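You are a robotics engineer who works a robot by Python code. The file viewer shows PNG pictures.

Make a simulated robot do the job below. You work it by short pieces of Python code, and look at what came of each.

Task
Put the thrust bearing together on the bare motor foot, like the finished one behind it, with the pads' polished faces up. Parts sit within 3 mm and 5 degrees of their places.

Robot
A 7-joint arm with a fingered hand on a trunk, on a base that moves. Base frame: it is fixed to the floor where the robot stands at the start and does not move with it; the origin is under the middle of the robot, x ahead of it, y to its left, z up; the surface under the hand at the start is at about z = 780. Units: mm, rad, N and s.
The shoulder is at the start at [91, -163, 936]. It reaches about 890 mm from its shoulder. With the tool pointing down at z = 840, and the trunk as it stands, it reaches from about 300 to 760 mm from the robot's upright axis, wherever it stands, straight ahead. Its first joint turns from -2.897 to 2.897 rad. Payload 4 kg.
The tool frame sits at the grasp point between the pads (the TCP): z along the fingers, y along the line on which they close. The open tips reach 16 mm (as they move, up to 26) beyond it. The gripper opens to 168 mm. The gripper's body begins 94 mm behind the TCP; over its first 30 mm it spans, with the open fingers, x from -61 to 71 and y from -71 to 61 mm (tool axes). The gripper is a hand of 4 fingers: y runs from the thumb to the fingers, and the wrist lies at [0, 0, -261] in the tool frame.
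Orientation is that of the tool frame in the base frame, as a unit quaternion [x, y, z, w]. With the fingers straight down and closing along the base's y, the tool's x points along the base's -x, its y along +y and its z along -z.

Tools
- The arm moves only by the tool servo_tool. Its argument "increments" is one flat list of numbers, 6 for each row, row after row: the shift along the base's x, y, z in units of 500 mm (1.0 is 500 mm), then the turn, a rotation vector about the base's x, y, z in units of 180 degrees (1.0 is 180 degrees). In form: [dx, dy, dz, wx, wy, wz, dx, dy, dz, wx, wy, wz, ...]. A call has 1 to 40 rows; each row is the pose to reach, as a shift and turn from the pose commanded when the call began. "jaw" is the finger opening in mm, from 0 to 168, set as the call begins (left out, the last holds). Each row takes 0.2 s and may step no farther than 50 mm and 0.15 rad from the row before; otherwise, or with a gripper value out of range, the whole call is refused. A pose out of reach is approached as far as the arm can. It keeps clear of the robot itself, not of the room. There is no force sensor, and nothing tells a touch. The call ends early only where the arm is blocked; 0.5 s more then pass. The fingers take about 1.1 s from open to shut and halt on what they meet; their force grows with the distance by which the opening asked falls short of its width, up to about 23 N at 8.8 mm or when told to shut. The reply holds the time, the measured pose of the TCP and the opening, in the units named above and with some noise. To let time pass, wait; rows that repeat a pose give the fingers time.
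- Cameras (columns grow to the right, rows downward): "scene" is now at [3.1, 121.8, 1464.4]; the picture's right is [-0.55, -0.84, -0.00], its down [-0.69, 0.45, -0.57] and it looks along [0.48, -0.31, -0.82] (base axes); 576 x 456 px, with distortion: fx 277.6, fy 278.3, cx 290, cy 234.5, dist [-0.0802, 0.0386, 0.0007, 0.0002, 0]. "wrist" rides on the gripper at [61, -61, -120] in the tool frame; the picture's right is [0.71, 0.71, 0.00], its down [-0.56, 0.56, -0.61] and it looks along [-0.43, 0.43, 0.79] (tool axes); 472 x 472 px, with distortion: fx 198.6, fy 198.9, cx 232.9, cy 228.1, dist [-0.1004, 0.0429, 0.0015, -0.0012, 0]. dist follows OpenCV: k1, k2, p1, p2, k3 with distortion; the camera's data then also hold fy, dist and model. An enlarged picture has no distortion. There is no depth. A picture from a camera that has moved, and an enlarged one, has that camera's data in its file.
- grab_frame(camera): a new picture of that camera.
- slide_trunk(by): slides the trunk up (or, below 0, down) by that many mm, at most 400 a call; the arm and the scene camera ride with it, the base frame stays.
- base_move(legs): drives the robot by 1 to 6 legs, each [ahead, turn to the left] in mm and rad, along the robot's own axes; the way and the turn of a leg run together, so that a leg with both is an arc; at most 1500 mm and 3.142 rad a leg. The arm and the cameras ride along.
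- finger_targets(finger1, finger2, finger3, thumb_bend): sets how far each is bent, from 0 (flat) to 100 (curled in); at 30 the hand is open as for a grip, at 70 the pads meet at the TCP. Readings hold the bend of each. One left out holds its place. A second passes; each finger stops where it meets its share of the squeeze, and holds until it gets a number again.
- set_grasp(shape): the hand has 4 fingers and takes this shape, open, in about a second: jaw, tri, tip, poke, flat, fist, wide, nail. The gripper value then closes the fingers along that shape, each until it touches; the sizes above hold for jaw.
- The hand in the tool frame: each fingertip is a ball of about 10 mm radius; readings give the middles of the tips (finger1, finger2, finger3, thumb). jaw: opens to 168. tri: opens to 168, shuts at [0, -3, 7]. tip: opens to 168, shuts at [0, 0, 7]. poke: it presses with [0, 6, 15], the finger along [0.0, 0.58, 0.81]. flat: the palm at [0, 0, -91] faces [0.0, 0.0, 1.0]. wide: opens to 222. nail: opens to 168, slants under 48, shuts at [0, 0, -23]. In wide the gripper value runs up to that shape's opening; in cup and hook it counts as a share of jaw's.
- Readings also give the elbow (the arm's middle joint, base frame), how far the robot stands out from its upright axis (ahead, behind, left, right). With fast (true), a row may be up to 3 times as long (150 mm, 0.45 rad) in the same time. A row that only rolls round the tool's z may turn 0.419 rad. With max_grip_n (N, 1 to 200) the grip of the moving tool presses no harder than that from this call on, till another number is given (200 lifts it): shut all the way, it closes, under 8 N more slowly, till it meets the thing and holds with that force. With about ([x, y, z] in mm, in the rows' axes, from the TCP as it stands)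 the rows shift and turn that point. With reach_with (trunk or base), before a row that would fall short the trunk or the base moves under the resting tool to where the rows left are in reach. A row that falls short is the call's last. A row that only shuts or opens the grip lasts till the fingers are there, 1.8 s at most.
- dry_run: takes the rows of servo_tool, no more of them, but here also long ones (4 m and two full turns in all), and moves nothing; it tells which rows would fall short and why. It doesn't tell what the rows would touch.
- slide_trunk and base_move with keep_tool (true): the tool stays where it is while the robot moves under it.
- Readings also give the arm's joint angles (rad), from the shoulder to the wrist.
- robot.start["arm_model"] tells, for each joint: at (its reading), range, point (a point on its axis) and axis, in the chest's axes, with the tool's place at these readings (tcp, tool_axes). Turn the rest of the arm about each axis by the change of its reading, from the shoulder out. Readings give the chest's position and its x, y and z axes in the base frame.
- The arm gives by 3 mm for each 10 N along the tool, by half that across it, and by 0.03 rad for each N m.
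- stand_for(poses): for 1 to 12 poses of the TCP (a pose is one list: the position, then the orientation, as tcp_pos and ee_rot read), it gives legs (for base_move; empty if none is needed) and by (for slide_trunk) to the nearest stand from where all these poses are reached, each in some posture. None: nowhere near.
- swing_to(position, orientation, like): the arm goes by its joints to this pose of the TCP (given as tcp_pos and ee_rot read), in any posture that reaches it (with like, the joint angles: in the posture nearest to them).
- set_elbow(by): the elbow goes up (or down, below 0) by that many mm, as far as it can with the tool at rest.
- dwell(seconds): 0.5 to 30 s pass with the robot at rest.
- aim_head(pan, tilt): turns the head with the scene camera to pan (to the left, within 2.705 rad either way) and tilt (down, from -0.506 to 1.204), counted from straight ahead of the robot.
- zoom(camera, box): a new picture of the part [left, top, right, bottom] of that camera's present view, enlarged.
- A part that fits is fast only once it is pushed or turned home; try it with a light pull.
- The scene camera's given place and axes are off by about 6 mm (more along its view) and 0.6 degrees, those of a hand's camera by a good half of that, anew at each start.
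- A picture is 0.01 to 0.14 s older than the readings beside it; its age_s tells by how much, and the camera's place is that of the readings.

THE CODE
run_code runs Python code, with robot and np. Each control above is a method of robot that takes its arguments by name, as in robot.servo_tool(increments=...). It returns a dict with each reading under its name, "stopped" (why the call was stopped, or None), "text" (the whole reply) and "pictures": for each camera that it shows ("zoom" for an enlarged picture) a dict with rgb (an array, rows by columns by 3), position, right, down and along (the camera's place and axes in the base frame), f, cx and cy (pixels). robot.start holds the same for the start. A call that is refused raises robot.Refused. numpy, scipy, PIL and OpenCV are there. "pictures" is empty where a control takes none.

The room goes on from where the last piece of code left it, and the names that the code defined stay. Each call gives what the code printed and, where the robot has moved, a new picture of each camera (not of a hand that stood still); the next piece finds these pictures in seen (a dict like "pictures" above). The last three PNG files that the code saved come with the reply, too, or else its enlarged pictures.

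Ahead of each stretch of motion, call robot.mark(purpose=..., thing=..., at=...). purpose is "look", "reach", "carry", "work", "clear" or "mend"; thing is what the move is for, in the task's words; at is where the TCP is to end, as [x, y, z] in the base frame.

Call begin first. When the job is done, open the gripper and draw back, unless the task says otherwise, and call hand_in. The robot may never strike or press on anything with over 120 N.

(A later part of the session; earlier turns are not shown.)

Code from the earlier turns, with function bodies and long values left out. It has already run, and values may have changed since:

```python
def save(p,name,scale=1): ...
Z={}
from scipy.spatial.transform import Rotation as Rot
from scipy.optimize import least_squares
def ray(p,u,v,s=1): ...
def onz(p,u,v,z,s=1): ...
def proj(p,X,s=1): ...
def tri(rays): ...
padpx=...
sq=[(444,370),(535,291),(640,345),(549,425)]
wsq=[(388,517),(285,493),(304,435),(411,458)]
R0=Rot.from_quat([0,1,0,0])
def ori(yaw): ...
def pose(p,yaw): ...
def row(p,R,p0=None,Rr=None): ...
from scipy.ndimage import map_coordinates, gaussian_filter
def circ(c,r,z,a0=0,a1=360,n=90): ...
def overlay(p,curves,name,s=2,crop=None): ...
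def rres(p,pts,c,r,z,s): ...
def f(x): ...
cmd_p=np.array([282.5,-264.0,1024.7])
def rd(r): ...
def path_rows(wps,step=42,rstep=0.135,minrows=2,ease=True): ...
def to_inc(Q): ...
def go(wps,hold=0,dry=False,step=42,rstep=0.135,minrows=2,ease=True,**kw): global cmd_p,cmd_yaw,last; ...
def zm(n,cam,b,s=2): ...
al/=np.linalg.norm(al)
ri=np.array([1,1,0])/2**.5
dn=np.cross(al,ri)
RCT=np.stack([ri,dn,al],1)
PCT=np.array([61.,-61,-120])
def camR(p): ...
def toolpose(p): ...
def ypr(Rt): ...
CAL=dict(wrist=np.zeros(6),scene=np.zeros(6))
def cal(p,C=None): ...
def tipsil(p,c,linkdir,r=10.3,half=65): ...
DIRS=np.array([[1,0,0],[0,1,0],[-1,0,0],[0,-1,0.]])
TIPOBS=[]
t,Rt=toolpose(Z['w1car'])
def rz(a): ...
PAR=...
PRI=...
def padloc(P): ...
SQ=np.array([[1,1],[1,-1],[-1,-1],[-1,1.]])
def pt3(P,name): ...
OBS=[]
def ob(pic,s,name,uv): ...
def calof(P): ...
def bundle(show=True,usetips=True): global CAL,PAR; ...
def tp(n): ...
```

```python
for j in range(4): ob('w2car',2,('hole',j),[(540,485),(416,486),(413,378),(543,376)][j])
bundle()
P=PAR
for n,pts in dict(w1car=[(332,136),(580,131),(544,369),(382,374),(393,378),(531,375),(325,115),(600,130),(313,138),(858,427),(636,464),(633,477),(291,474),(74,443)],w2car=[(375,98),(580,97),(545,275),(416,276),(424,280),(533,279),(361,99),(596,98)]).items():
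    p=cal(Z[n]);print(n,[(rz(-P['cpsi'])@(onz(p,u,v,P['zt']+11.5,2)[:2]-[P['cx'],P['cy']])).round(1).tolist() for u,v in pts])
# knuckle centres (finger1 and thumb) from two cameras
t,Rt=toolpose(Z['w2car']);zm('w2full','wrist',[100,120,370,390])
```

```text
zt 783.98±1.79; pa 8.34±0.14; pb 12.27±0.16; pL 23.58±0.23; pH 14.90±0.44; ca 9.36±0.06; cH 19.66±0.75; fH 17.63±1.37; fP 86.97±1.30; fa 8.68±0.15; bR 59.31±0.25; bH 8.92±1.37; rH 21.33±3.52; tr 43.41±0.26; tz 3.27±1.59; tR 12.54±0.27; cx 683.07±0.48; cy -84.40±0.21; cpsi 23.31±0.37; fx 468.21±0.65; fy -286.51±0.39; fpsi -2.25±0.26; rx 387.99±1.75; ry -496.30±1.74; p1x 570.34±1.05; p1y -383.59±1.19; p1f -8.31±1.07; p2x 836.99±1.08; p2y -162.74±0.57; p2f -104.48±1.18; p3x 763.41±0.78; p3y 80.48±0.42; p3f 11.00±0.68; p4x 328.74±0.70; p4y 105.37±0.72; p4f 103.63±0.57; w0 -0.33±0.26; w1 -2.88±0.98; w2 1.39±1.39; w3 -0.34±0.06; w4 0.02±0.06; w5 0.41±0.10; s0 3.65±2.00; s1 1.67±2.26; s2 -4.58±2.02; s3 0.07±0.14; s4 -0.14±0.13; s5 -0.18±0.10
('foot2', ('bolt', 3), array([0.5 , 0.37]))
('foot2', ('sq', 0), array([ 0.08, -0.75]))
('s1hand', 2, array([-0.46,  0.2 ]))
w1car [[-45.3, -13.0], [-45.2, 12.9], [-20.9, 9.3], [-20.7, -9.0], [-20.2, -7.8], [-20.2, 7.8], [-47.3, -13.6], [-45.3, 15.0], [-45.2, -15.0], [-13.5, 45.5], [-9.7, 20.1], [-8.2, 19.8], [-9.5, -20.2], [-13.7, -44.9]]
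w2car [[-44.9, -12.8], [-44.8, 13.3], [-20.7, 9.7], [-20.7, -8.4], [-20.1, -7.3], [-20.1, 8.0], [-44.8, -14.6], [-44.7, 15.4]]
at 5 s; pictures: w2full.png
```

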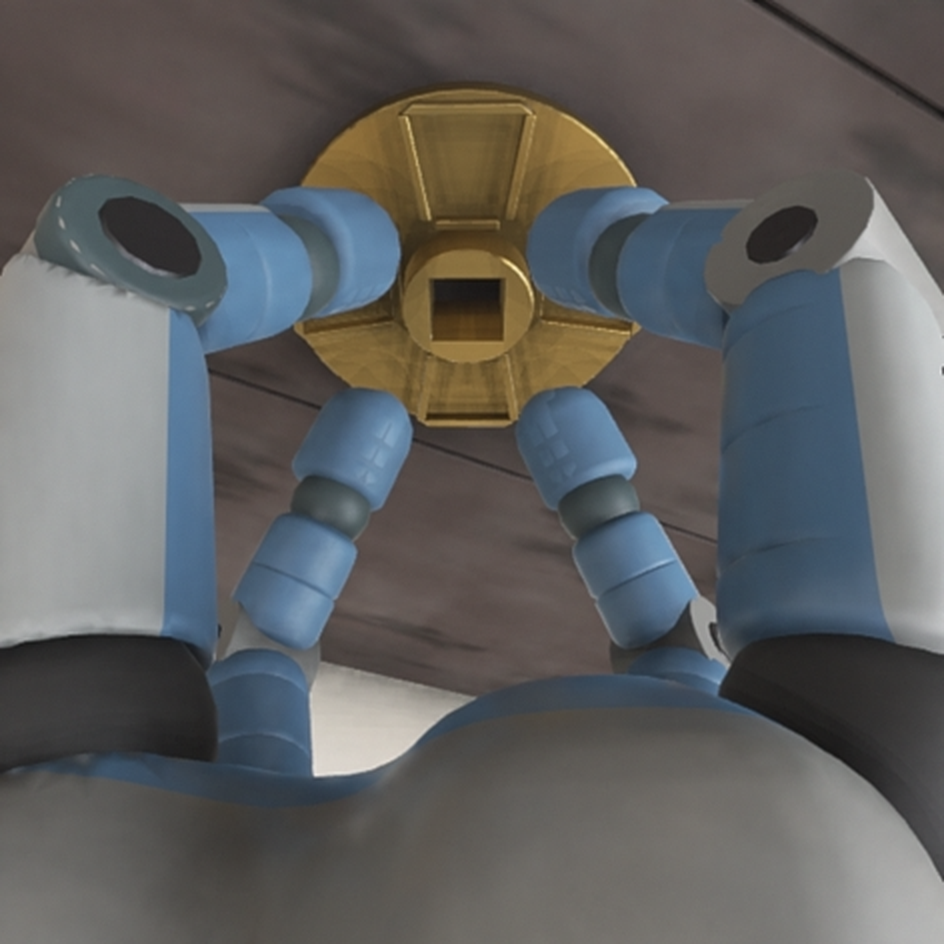

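```python
r=go([[682.5,-84.6,807.6,-21.6]],step=10)
zm('w3car','wrist',[153,155,313,315]);zm('s3hand','scene',[205,160,260,204]);tp('w3car')
```

```text
t 6.9 stop None tcp [682.9, -84.3, 807.3] cmd [682.5 -84.6 807.6] yaw/pitch/roll [-21.79  -0.13  -0.09] cmdyaw -21.6 gap 47.5 bend [59.0, 59.0, 59.0, 59.0]
  tips [[33.1, -0.1, 6.2], [0.1, 32.5, 5.7], [-33.4, -0.1, 6.5], [-0.4, -33.0, 6.9]] j [0.565, -0.578, 0.806, 1.267, 0.005, 1.066, -1.183] trunk [-500.0, 90.0]
w3car tool [682.87 -83.31 806.64] ypr [-21.78  -0.01  -0.16] err [ 0.37  1.29 -0.96]
at 7 s; pictures: scene, wrist, w3car.png, s3hand.png
```

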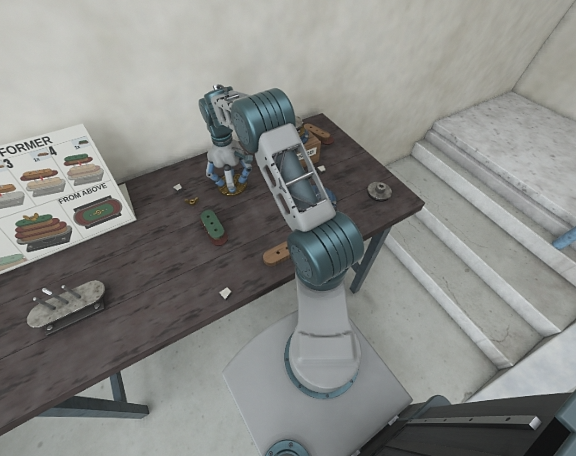

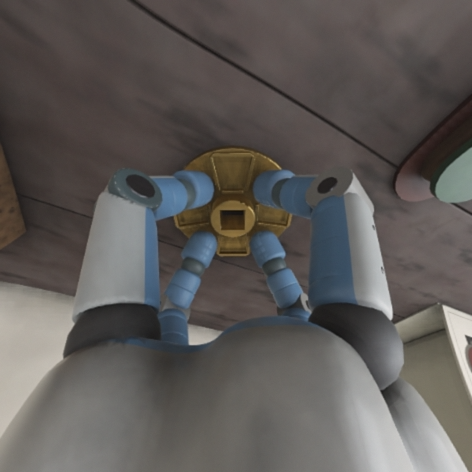

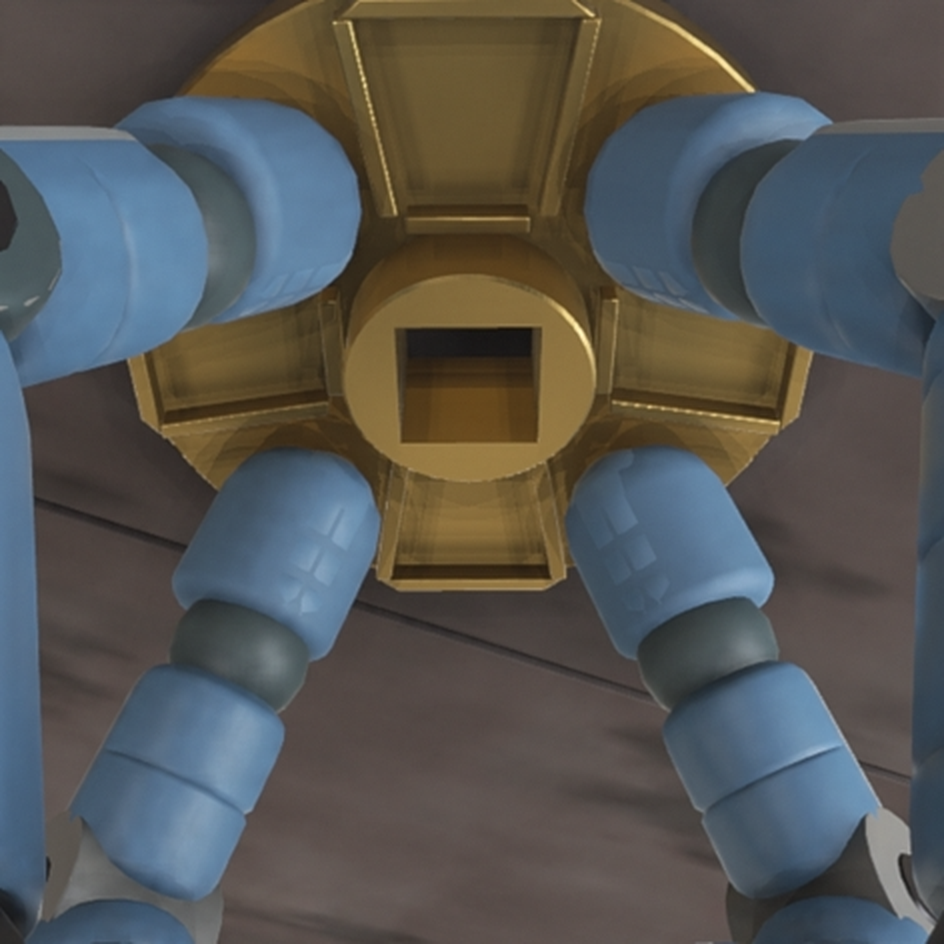

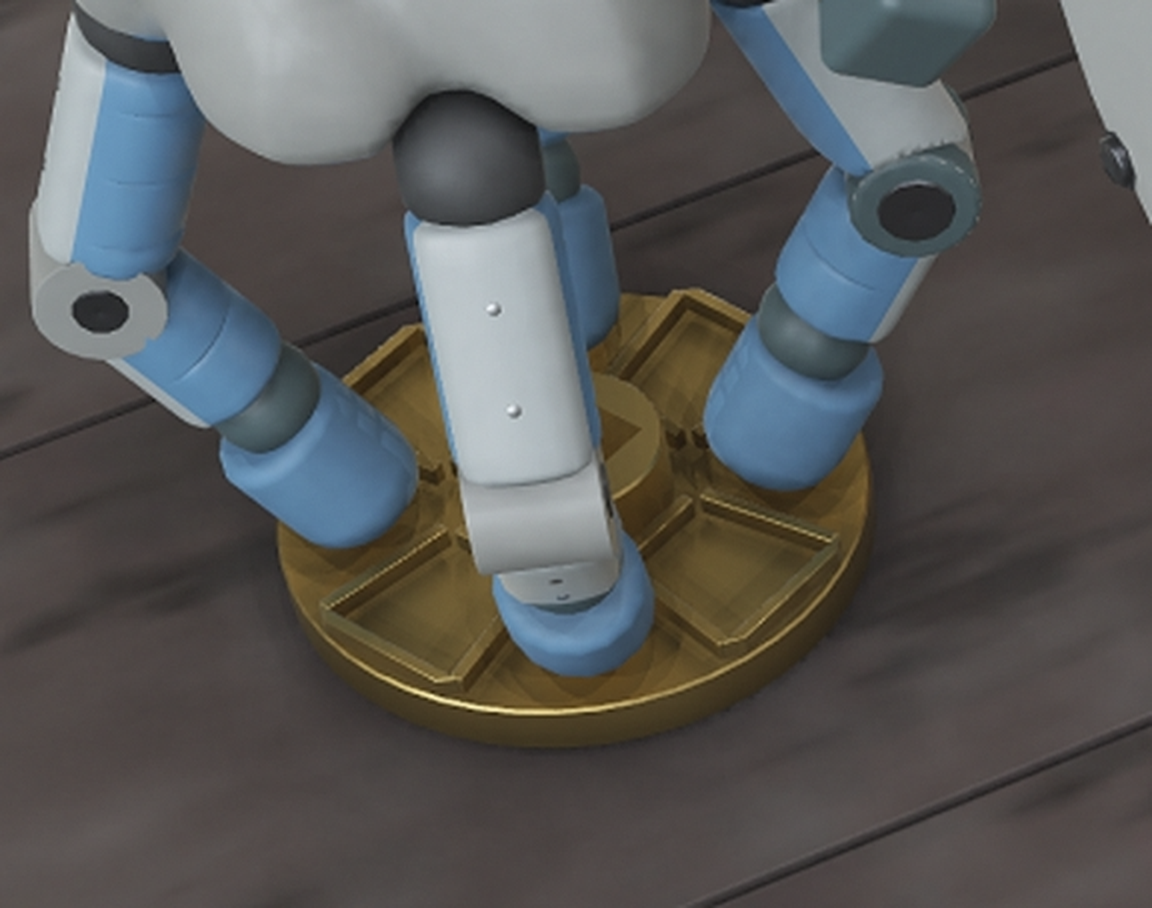

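```python
for j in range(4): ob('w3car',2,('hole',j),[(538,442),(400,443),(395,327),(542,326)][j])
PRI.update(cH=(21.3,0.5),fH=(21,0.6),fP=(90.2,0.8),bH=(12,1))
_cal0=cal
POSEN={}
def posekey(p): return tuple(np.round(p['position'],1))
def cal(p,C=None):
    C=CAL if C is None else C
    c=C[p.get('grp',p['cam'])]+C.get(posekey(p),0);M=camR(p);q=dict(p)
    q['position']=np.array(p['position'])+M@c[:3];M=M@Rot.from_rotvec(np.radians(c[3:])).as_matrix()
    q['right'],q['down'],q['along']=M.T
    return q
def addnoise(n,st=0.25,sr=0.04):
    k=posekey(Z[n])
    if k in POSEN: return
    POSEN[k]='n%d_'%len(POSEN)
    for i in range(6): PAR[POSEN[k]+str(i)]=0;PRI[POSEN[k]+str(i)]=(0,st if i<3 else sr)
def calof(P):
    C=dict(wrist=np.array([P['w%d'%i] for i in range(6)]),scene=np.array([P['s%d'%i] for i in range(6)]))
    for k,n in POSEN.items(): C[k]=np.array([P[n+str(i)] for i in range(6)])
    return C
for n in ['wfoot','w1car','w2car','w3car']: addnoise(n)
bundle()
print('hub top',PAR['zt']+PAR['cH'])
t,Rt=toolpose(Z['w3car'])
for nm,a,b in [('thumb knuckle',(916,212),None),('f2 knuckle',(101,312),None)]: pass
p=cal(Z['w2full']);t2,R2=toolpose(Z['w2full'])
o,d=ray(p,152,235,2);o=R2.T@(o-t2);d=R2.T@d
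o2,d2=ray(cal(Z['s3hand']),916,212,2);o2=Rt.T@(o2-t);d2=Rt.T@d2
print('thumb knuckle side centre, plane x=11',o+d*(11-o[0])/d[0],'scene plane x=-11', o2+d2*(11-o2[0])/d2[0],tri([(o,d),(o2,d2)]))
o2,d2=ray(cal(Z['s3hand']),101,312,2);o2=Rt.T@(o2-t);d2=Rt.T@d2;print(o2+d2*(11-o2[0])/d2[0])
```

```text
zt 781.41±1.59; pa 8.35±0.14; pb 12.32±0.16; pL 23.62±0.23; pH 15.24±0.38; ca 9.40±0.06; cH 21.11±0.37; fH 20.84±0.46; fP 90.15±0.49; fa 8.68±0.15; bR 59.23±0.24; bH 12.03±0.53; rH 27.26±2.60; tr 43.57±0.27; tz 3.80±1.56; tR 12.58±0.27; cx 683.05±0.51; cy -84.65±0.22; cpsi 23.43±0.30; fx 467.80±0.64; fy -287.56±0.46; fpsi -1.92±0.26; rx 387.16±1.73; ry -496.39±1.67; p1x 572.87±0.91; p1y -386.82±0.94; p1f -8.03±1.07; p2x 838.94±0.98; p2y -163.18±0.58; p2f -104.32±1.18; p3x 763.74±0.79; p3y 81.00±0.41; p3f 11.20±0.68; p4x 327.92±0.81; p4y 104.75±0.80; p4f 103.83±0.56; w0 -0.54±0.33; w1 -2.90±1.00; w2 0.99±1.39; w3 -0.16±0.07; w4 -0.02±0.08; w5 0.19±0.10; s0 3.74±2.11; s1 1.14±2.16; s2 -7.02±2.01; s3 0.03±0.13; s4 -0.05±0.14; s5 -0.44±0.08; n0_0 -0.02±0.25; n0_1 0.09±0.25; n0_2 0.02±0.25; n0_3 -0.01±0.04; n0_4 -0.01±0.04; n0_5 0.00±0.04; n1_0 0.34±0.23; n1_1 0.25±0.23; n1_2 0.05±0.25; n1_3 -0.02±0.04; n1_4 0.02±0.04; n1_5 0.01±0.04; n2_0 0.03±0.20; n2_1 -0.17±0.20; n2_2 -0.04±0.25; n2_3 0.01±0.04; n2_4 0.00±0.04; n2_5 0.00±0.04; n3_0 -0.37±0.22; n3_1 -0.20±0.20; n3_2 -0.02±0.25; n3_3 0.01±0.04; n3_4 -0.02±0.04; n3_5 -0.00±0.04
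('foot2', ('bolt', 3), array([0.62, 0.27]))
('foot2', ('sq', 0), array([ 0.04, -0.76]))
hub top 802.5188993140591
thumb knuckle side centre, plane x=11 [ 11.   -64.44 -44.77] scene plane x=-11 [ 11.   -65.48 -44.98] (array([ 11.13, -64.96, -45.03]), [0.52, 0.52])
[ 11.    63.09 -46.09]
at 7 s; pictures: none, as the robot has not moved
```

```python
r=go([[682.5,-85.2,807.0,-21.6]],jaw=0,hold=3)
zm('w4car','wrist',[153,155,313,315]);tp('w4car')
```

```text
t 8.6 stop None tcp [681.5, -86.3, 806.2] cmd [682.5 -85.2 807. ] yaw/pitch/roll [-21.79  -0.13  -0.09] cmdyaw -21.6 gap 28.5 bend [64.0, 63.0, 63.0, 64.0]
  tips [[22.7, 0.2, 6.8], [0.1, 24.6, 6.4], [-24.0, -0.3, 5.7], [0.2, -22.9, 5.9]] j [0.569, -0.579, 0.806, 1.272, 0.007, 1.063, -1.187] trunk [-500.0, 90.0]
w4car tool [682.07 -84.3  805.61] ypr [-21.78  -0.16  -0.15] err [-0.43  0.9  -1.39]
at 9 s; pictures: scene, wrist, w4car.png
```

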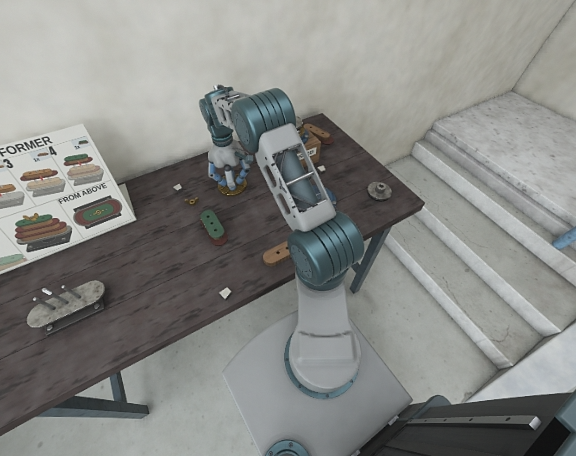

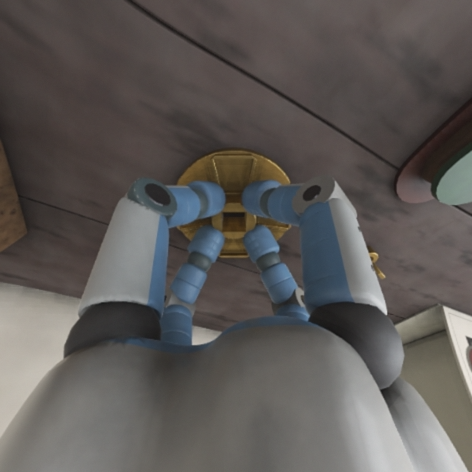

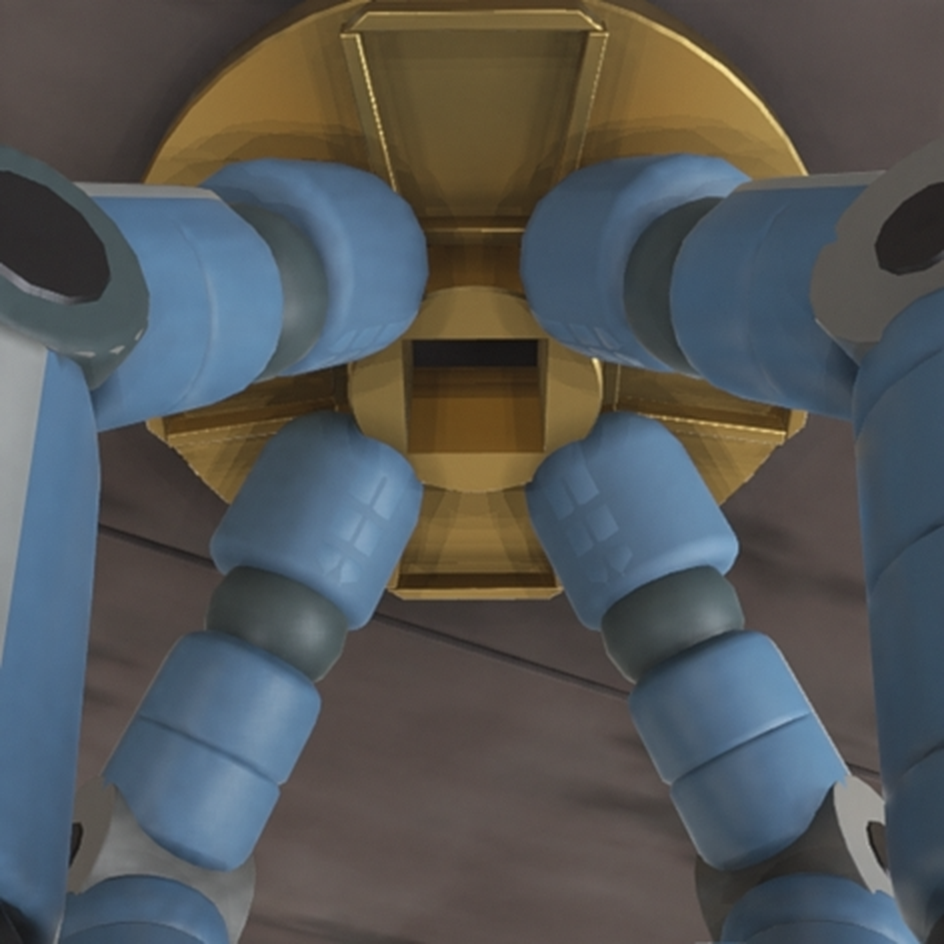

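```python
robot.mark(purpose='carry',thing='brass pad carrier',at=[468,-287,827])
r=go([[682.5,-85.2,837,-21.6]],step=12)
zm('w5car','wrist',[153,135,313,295]);zm('s5hand','scene',[200,150,265,202]);tp('w5car')
```

```text
t 10.0 stop None tcp [682.6, -85.9, 836.6] cmd [682.5 -85.2 837. ] yaw/pitch/roll [-21.79  -0.13  -0.09] cmdyaw -21.6 gap 27.9 bend [64.0, 63.0, 63.0, 64.0]
  tips [[21.8, -0.2, 6.6], [0.1, 24.6, 6.4], [-23.8, 0.1, 6.8], [0.2, -22.9, 5.9]] j [0.559, -0.564, 0.757, 1.248, 0.007, 1.134, -1.192] trunk [-500.0, 90.0]
w5car tool [683.1  -84.96 835.3 ] ypr [-21.67   0.06  -0.14] err [ 0.6   0.24 -1.7 ]
at 10 s; pictures: scene, wrist, w5car.png, s5hand.png
```

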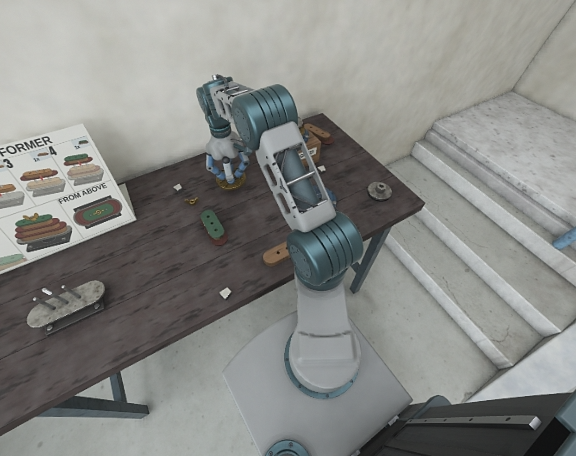

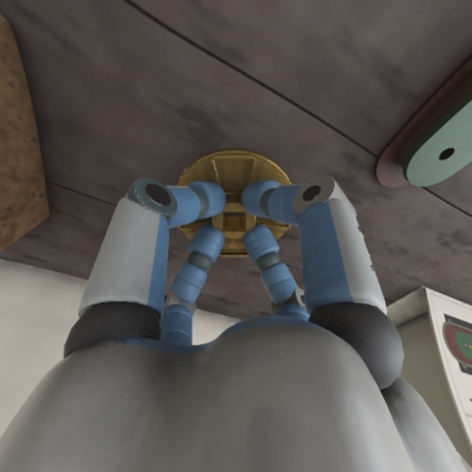

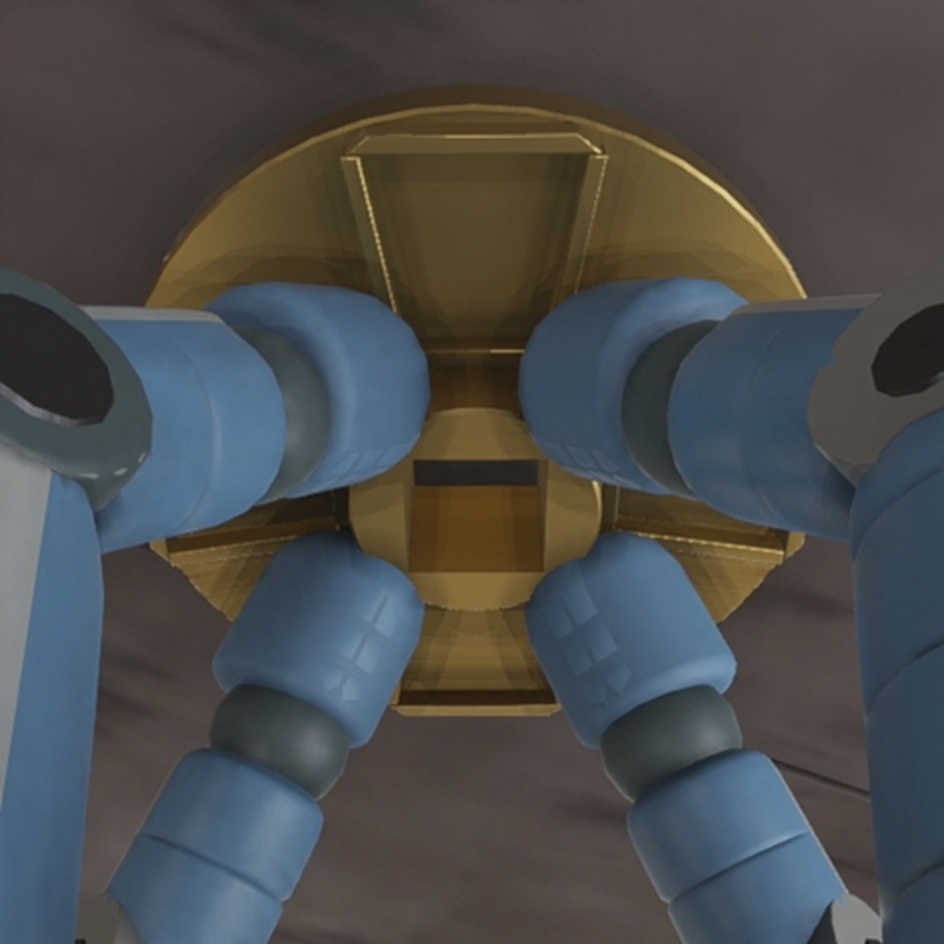

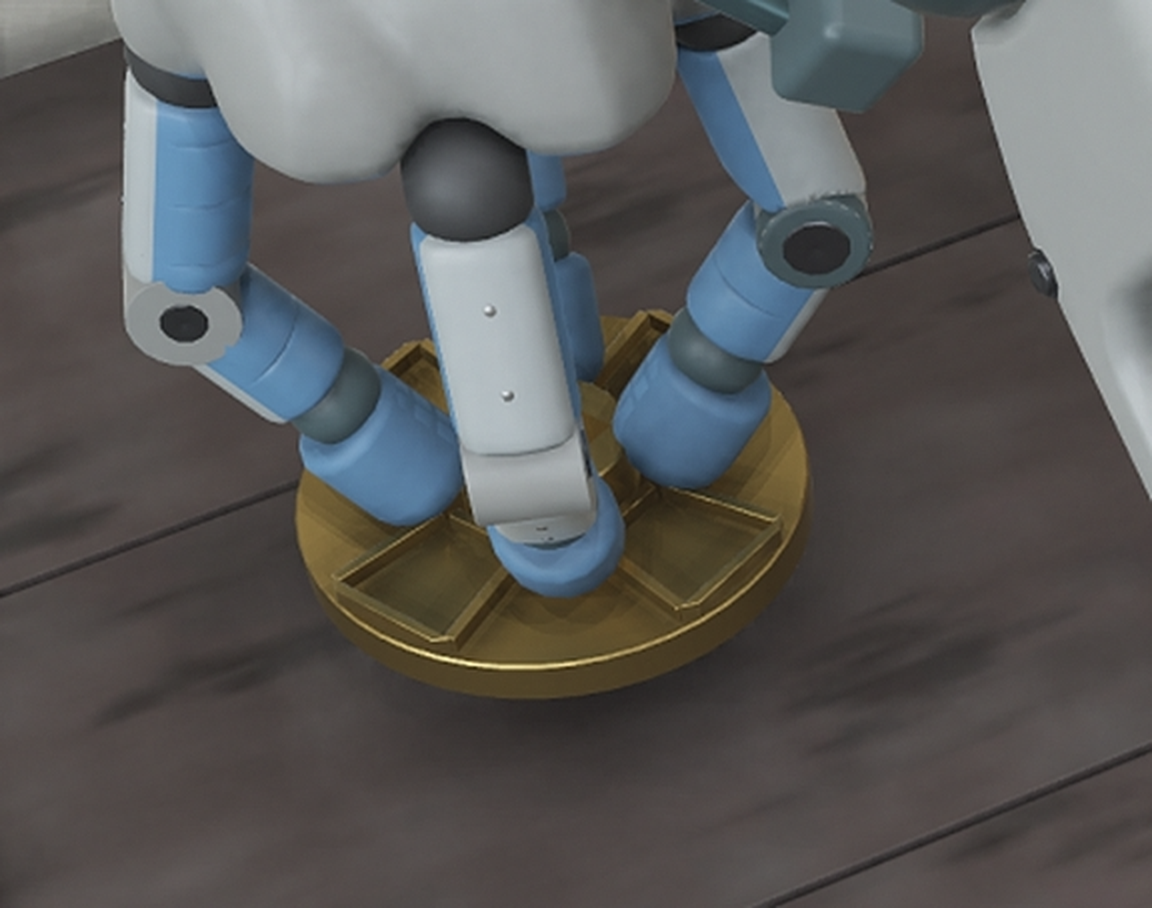

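```python
r=go([[650,-115,890,-26],[525,-234,915,-47]],step=36)
zm('w6full','wrist',[60,20,340,300]);tp('w6full')
```

```text
t 13.0 stop None tcp [525.3, -233.0, 914.4] cmd [ 525. -234.  915.] yaw/pitch/roll [-46.92   0.27  -0.24] cmdyaw -47.0 gap 27.7 bend [64.0, 63.0, 63.0, 64.0]
  tips [[21.8, -0.2, 6.6], [0.1, 24.6, 6.4], [-23.8, 0.1, 6.8], [-0.1, -22.4, 7.2]] j [0.906, -0.635, 0.265, 1.74, 0.007, 1.143, -1.028] trunk [-500.0, 90.0]
w6full tool [ 525.18 -231.28  912.7 ] ypr [-46.96   0.26  -0.3 ] err [ 0.18  2.72 -2.3 ]
at 13 s; pictures: scene, wrist, w6full.png
```

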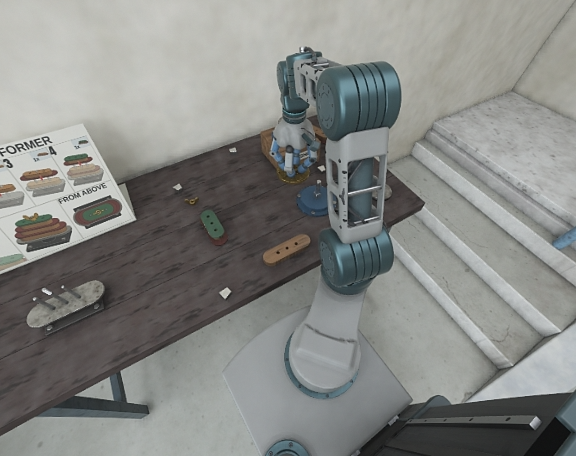

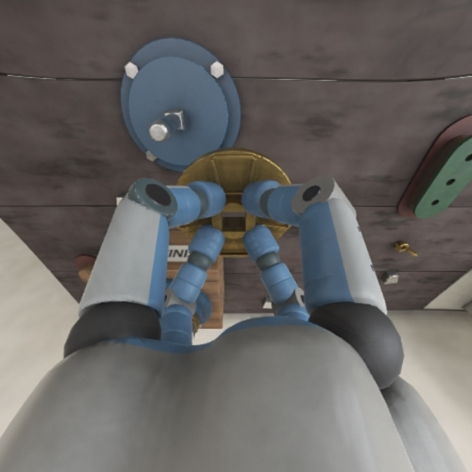

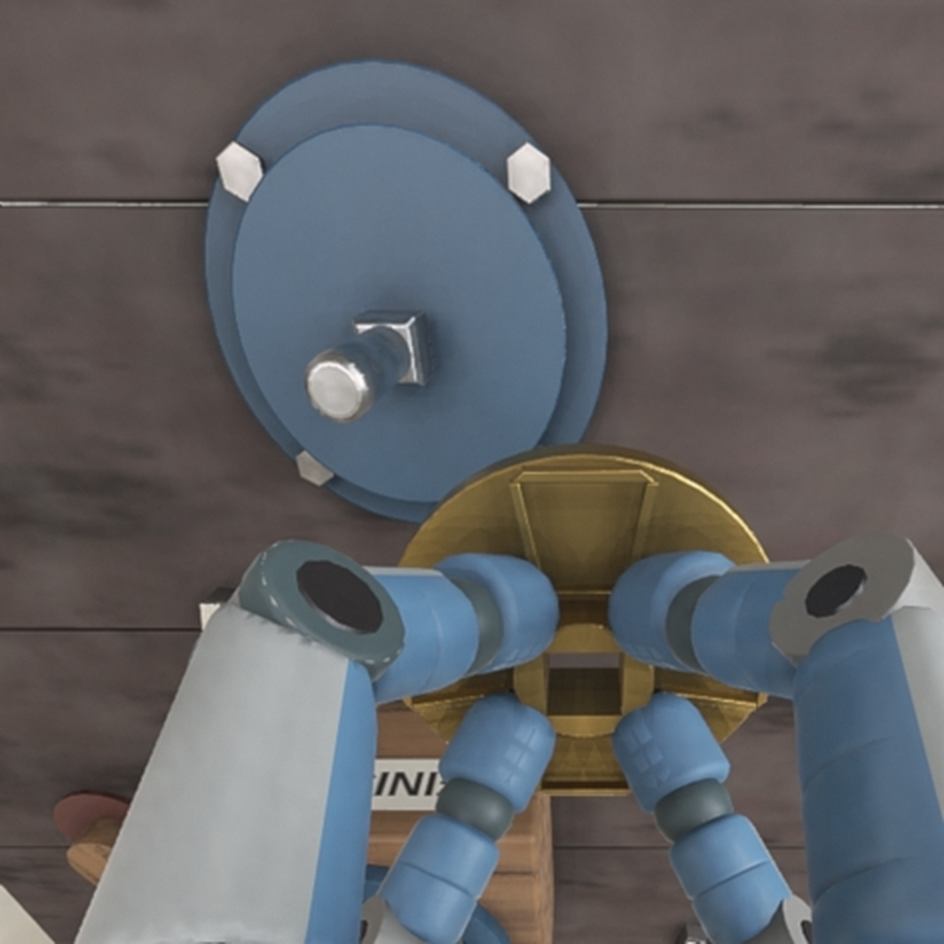

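```python
zm('w6foot','wrist',[115,50,235,170]);zm('w6car','wrist',[168,138,298,268]);zm('s6','scene',[270,155,340,220])
```

```text
at 13 s; pictures: w6foot.png, w6car.png, s6.png
```

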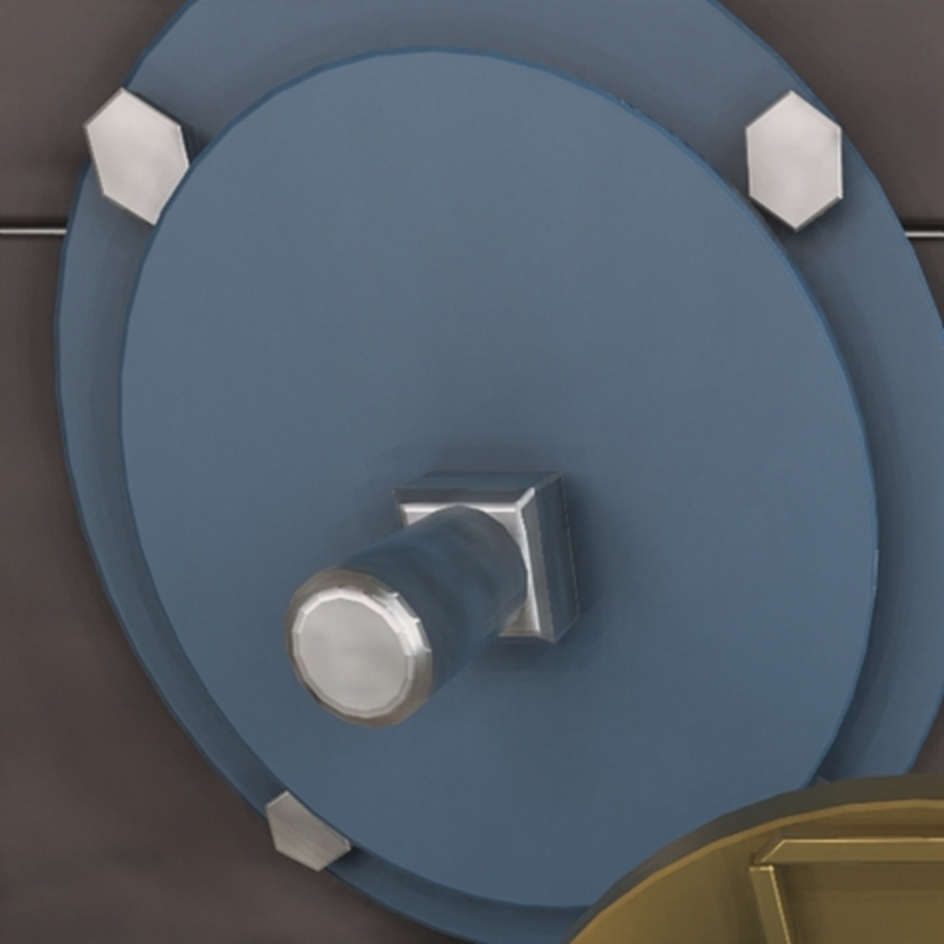

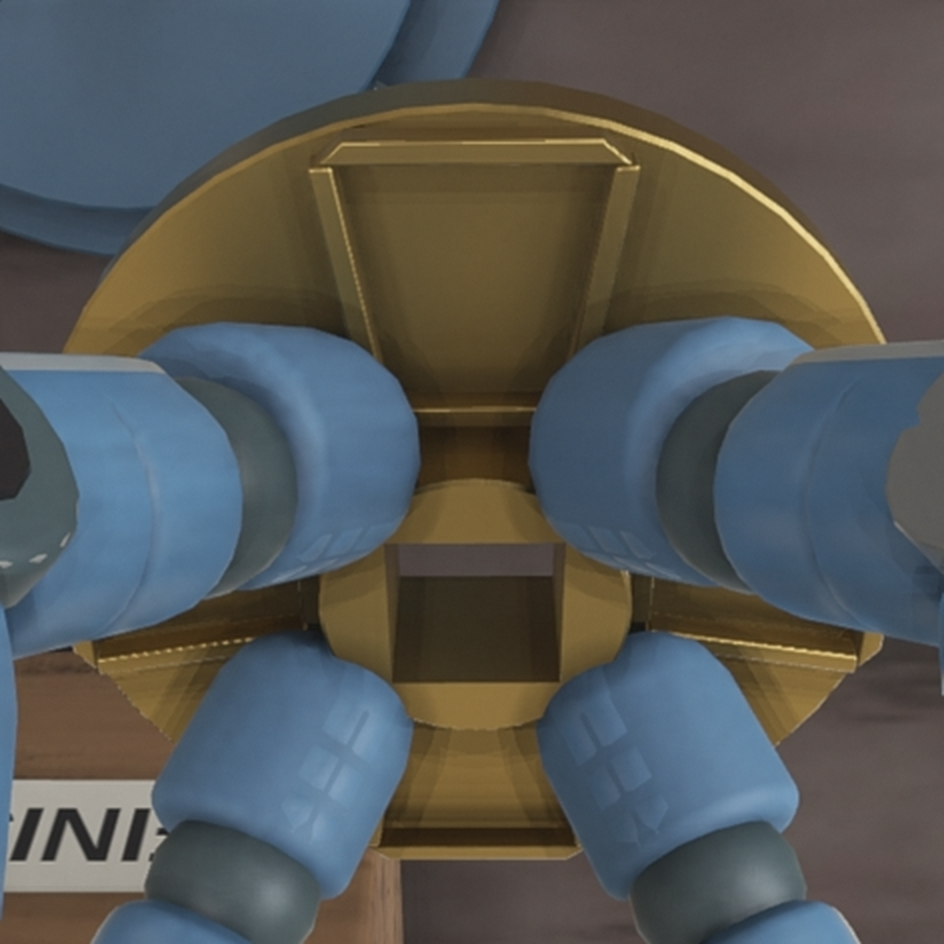

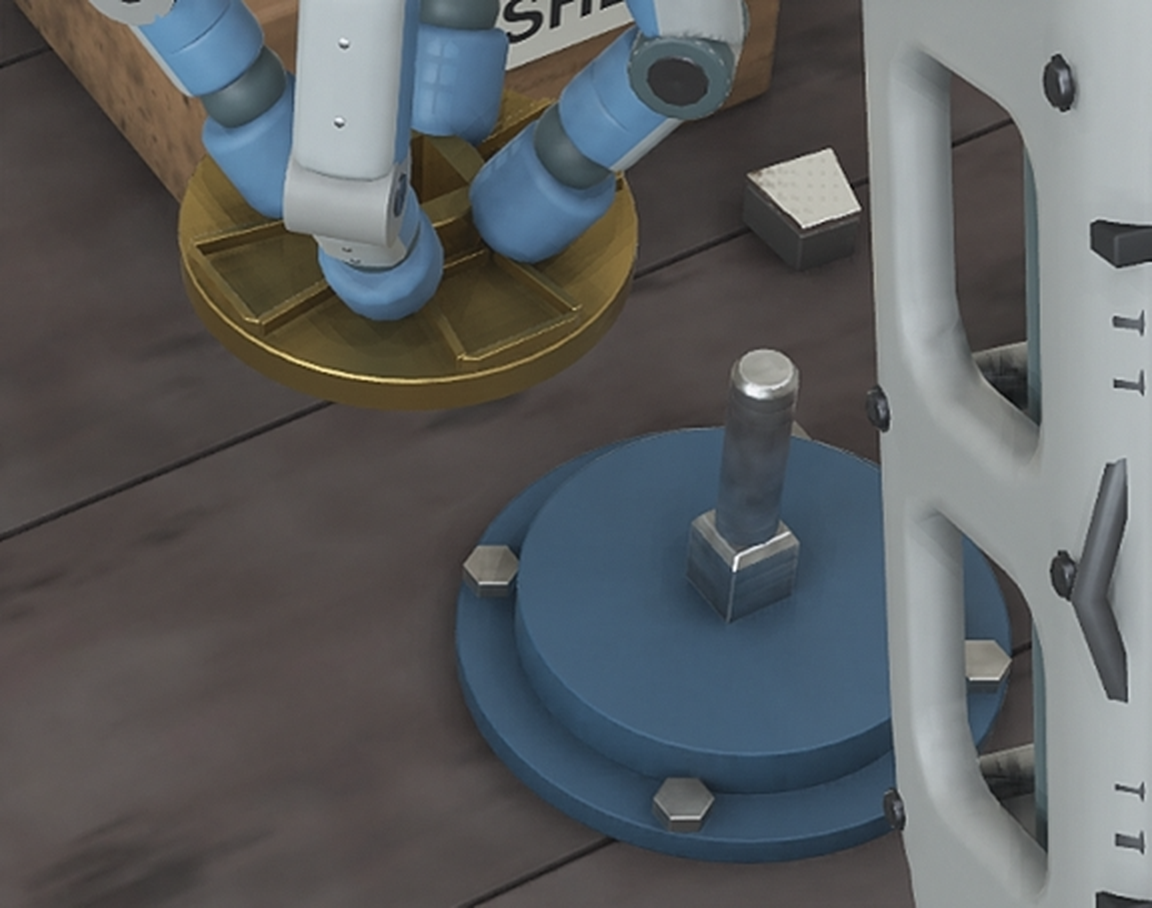

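```python
ob('w6foot',2,('post',),(355,654))
for j,uv in [(2,(137,157)),(3,(794,160)),(1,(309,831))]: ob('w6foot',2,('bolt',j),uv)
for j,uv in [(3,(562,474)),(0,(580,612)),(2,(430,472))]: ob('w6foot',2,('sq',j),uv)
ob('s6',2,('bolt',2),(985,659))
addnoise('w6foot');bundle()
def pnp(views,x0,prior_tilt=None):
    def f(x):
        Rm=Rot.from_euler('ZYX',x[3:],degrees=True).as_matrix();res=[]
        for n,s,L,uv in views:
            p=cal(Z[n]);X=np.array(L,float)@Rm.T+x[:3];dist=(X-p['position'])@p['along']
            res+=list(((proj(p,X,s)-np.array(uv))/s/p['f']*dist[:,None]/(0.1+0.0005*dist[:,None])).ravel())
        if prior_tilt: res+=[x[4]/prior_tilt,x[5]/prior_tilt]
        return res
    s=least_squares(f,x0);return s.x,np.abs(s.fun).max(),np.sqrt(np.diag(np.linalg.pinv(s.jac.T@s.jac)))
a=PAR['ca'];H=PAR['cH']
CL=[(a,a,H),(a,-a,H),(-a,-a,H),(-a,a,H),(-45.1,-13.1,11.6),(-45.1,13.1,11.6),(45.1,-13.1,11.6),(45.1,13.1,11.6),(13.1,-45.1,11.6),(13.1,45.1,11.6)]
print(pnp([('w3car',2,CL,[(538,442),(400,443),(395,327),(542,326),(352,18),(582,17),(392,580),(551,579),(162,423),(779,420)])],[683,-85,781,23,0,0]))
x,e,sd=pnp([('w6car',2,CL,[(560,681),(392,682),(384,545),(566,542),(333,167),(616,166),(381,846),(571,845),(98,660),(855,657)])],[525,-231,888,-2,0,0]);print(x,e,sd)
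t,Rt=tp('w6car');print('in hand (base axes)',x[:3]-t)
print('hole bottom far edge',onz(cal(Z['w6car']),476,576,x[2],2)-x[:3])
```

```text
zt 781.47±1.62; pa 8.33±0.14; pb 12.29±0.16; pL 23.58±0.23; pH 15.34±0.37; ca 9.38±0.06; cH 21.17±0.36; fH 20.71±0.44; fP 89.91±0.46; fa 8.71±0.09; bR 59.03±0.17; bH 11.71±0.47; rH 26.01±2.41; tr 43.49±0.26; tz 3.29±1.58; tR 12.63±0.27; cx 683.53±0.45; cy -84.61±0.20; cpsi 23.42±0.30; fx 468.47±0.49; fy -287.20±0.33; fpsi -2.07±0.14; rx 388.36±1.48; ry -496.49±1.39; p1x 573.16±0.80; p1y -386.12±0.79; p1f -8.07±1.07; p2x 839.25±0.92; p2y -163.04±0.57; p2f -104.39±1.18; p3x 764.26±0.74; p3y 80.87±0.40; p3f 11.17±0.68; p4x 328.74±0.65; p4y 104.53±0.71; p4f 103.79±0.56; w0 -0.66±0.31; w1 -2.51±1.00; w2 1.63±1.34; w3 -0.17±0.06; w4 -0.07±0.07; w5 0.18±0.08; s0 4.10±2.02; s1 0.78±2.02; s2 -5.49±1.80; s3 0.04±0.12; s4 -0.11±0.13; s5 -0.40±0.07; n0_0 0.05±0.24; n0_1 0.10±0.25; n0_2 0.14±0.26; n0_3 -0.02±0.04; n0_4 0.00±0.04; n0_5 0.02±0.04; n1_0 0.49±0.23; n1_1 0.15±0.20; n1_2 0.04±0.24; n1_3 -0.01±0.04; n1_4 0.03±0.04; n1_5 0.01±0.04; n2_0 0.10±0.20; n2_1 -0.20±0.20; n2_2 -0.05±0.25; n2_3 0.01±0.04; n2_4 0.01±0.04; n2_5 0.00±0.04; n3_0 -0.30±0.21; n3_1 -0.20±0.20; n3_2 -0.02±0.25; n3_3 0.01±0.04; n3_4 -0.02±0.04; n3_5 -0.00±0.04; n4_0 -0.29±0.26; n4_1 0.09±0.23; n4_2 -0.09±0.25; n4_3 -0.00±0.04; n4_4 -0.02±0.04; n4_5 -0.02±0.04
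('foot2', ('bolt', 3), array([0.46, 0.25]))
('foot2', ('sq', 0), array([-0.03, -0.82]))
(array([684.26, -84.19, 780.65,  23.4 ,  -0.62,   0.  ]), np.float64(1.0412213259284395), array([0.21, 0.11, 0.28, 0.1 , 0.25, 0.23]))
[ 527.59 -231.97  887.23   -1.87    0.36   -0.01] 2.4824181297462773 [0.23 0.08 0.29 0.1  0.25 0.23]
w6car tool [ 525.18 -231.28  912.7 ] ypr [-46.96   0.26  -0.3 ] err [ 0.18  2.72 -2.3 ]
in hand (base axes) [  2.41  -0.69 -25.47]
hole bottom far edge [ 9.43 -0.23  0.  ]
at 13 s; pictures: none, as the robot has not moved
```

```python
r=go([[480,-276,912,-47.15],[467,-288.0,904,-47.15]],step=25)
zm('w7car','wrist',[168,138,298,268]);zm('s7','scene',[285,155,355,220]);t,Rt=tp('w7car')
```

```text
t 14.8 stop None tcp [466.9, -288.0, 903.0] cmd [ 467. -288.  904.] yaw/pitch/roll [-47.03   0.27  -0.24] cmdyaw -47.15 gap 27.3 bend [64.0, 63.0, 63.0, 64.0]
  tips [[21.8, -0.2, 6.6], [0.1, 24.6, 6.4], [-23.8, 0.1, 6.8], [-0.1, -22.4, 7.2]] j [1.042, -0.627, 0.197, 1.873, 0.005, 1.075, -1.173] trunk [-500.0, 90.0]
w7car tool [ 467.55 -286.44  900.93] ypr [-46.91   0.16  -0.29] err [ 0.55  1.56 -3.07]
at 15 s; pictures: scene, wrist, w7car.png, s7.png
```

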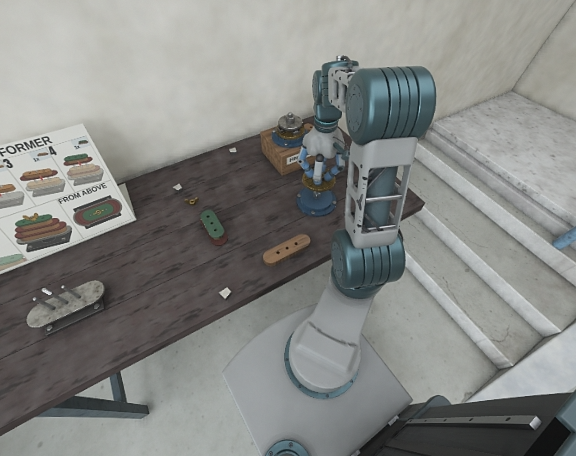

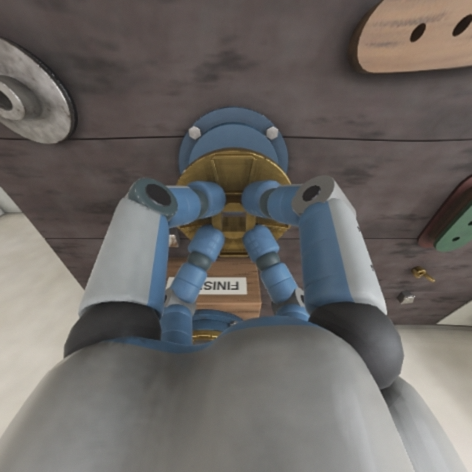

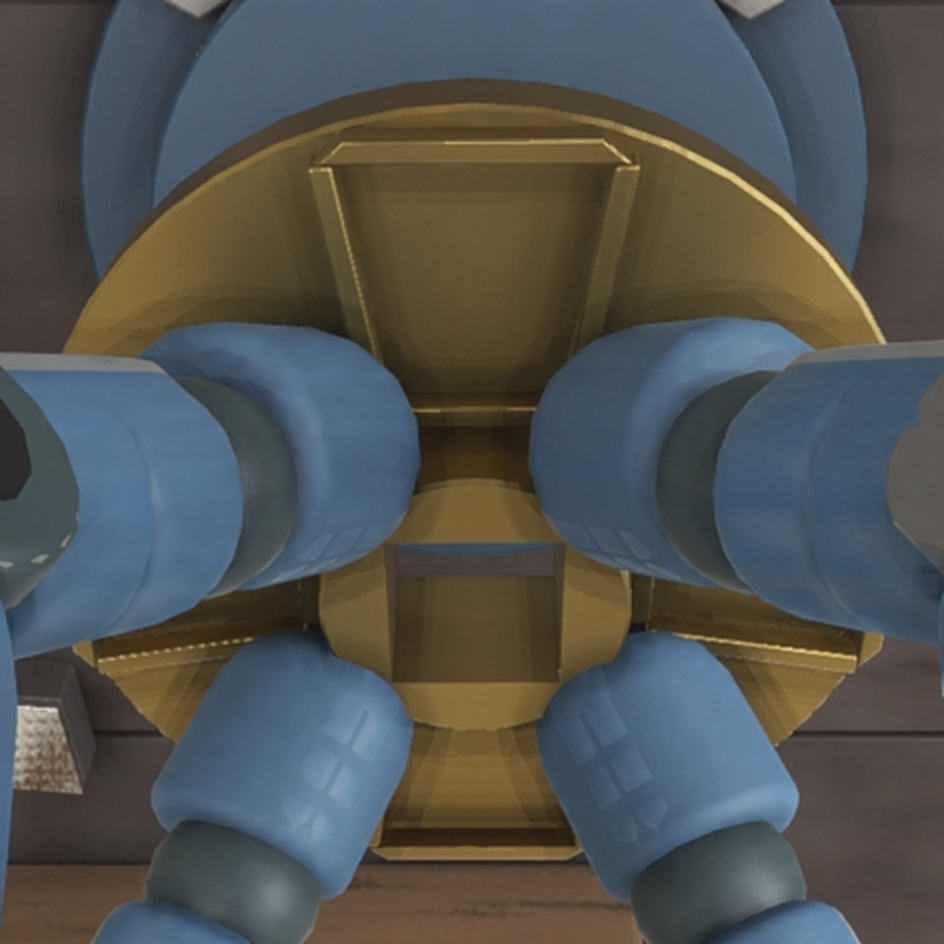

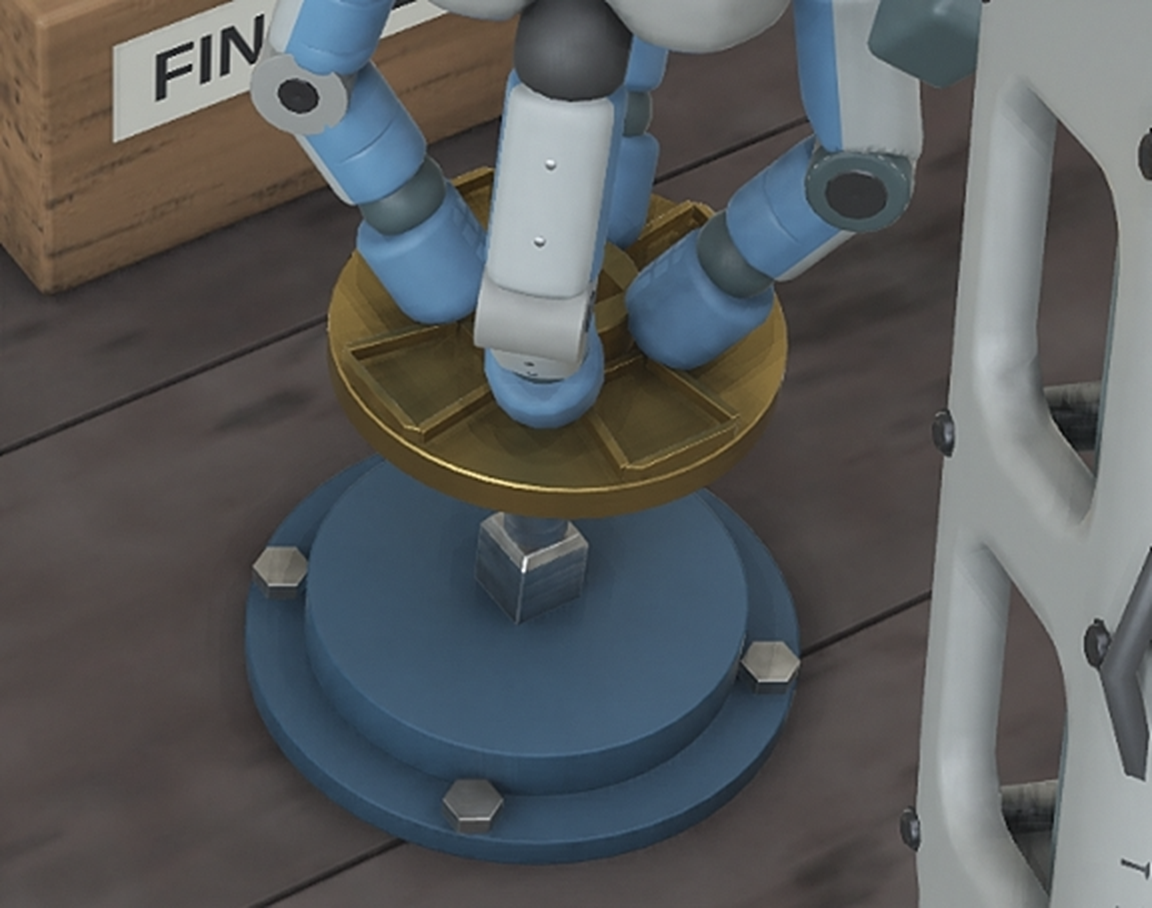

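```python
p=cal(Z['s7']);s=least_squares(lambda c:rres(p,[(570,490),(328,330),(789,345),(400,444),(720,453)],c,49.6,t[2]-24.65+8.7,2),[468,-287]);print(s.x,s.fun)
if np.linalg.norm(s.x-[468.5,-287.2])<1.8:
    r=go([[466.6,-288.1,855,-47.2]],step=10)
    zm('w8car','wrist',[168,138,298,268]);zm('s8','scene',[285,155,355,220]);t,Rt=tp('w8car')
```

```text
[ 468.42 -286.36] [-0.65  0.07  0.37  0.61  0.21]
t 16.7 stop None tcp [467.0, -287.5, 853.9] cmd [ 466.6 -288.1  855. ] yaw/pitch/roll [-47.03   0.22  -0.35] cmdyaw -47.2 gap 27.3 bend [64.0, 63.0, 63.0, 64.0]
  tips [[21.8, -0.2, 6.6], [0.1, 24.6, 6.4], [-24.5, 0.2, 6.0], [-0.1, -22.4, 7.2]] j [1.045, -0.63, 0.278, 1.95, 0.005, 0.92, -1.171] trunk [-500.0, 90.0]
w8car tool [ 466.11 -287.    853.25] ypr [-46.91   0.29  -0.32] err [-0.49  1.1  -1.75]
at 17 s; pictures: scene, wrist, w8car.png, s8.png
```

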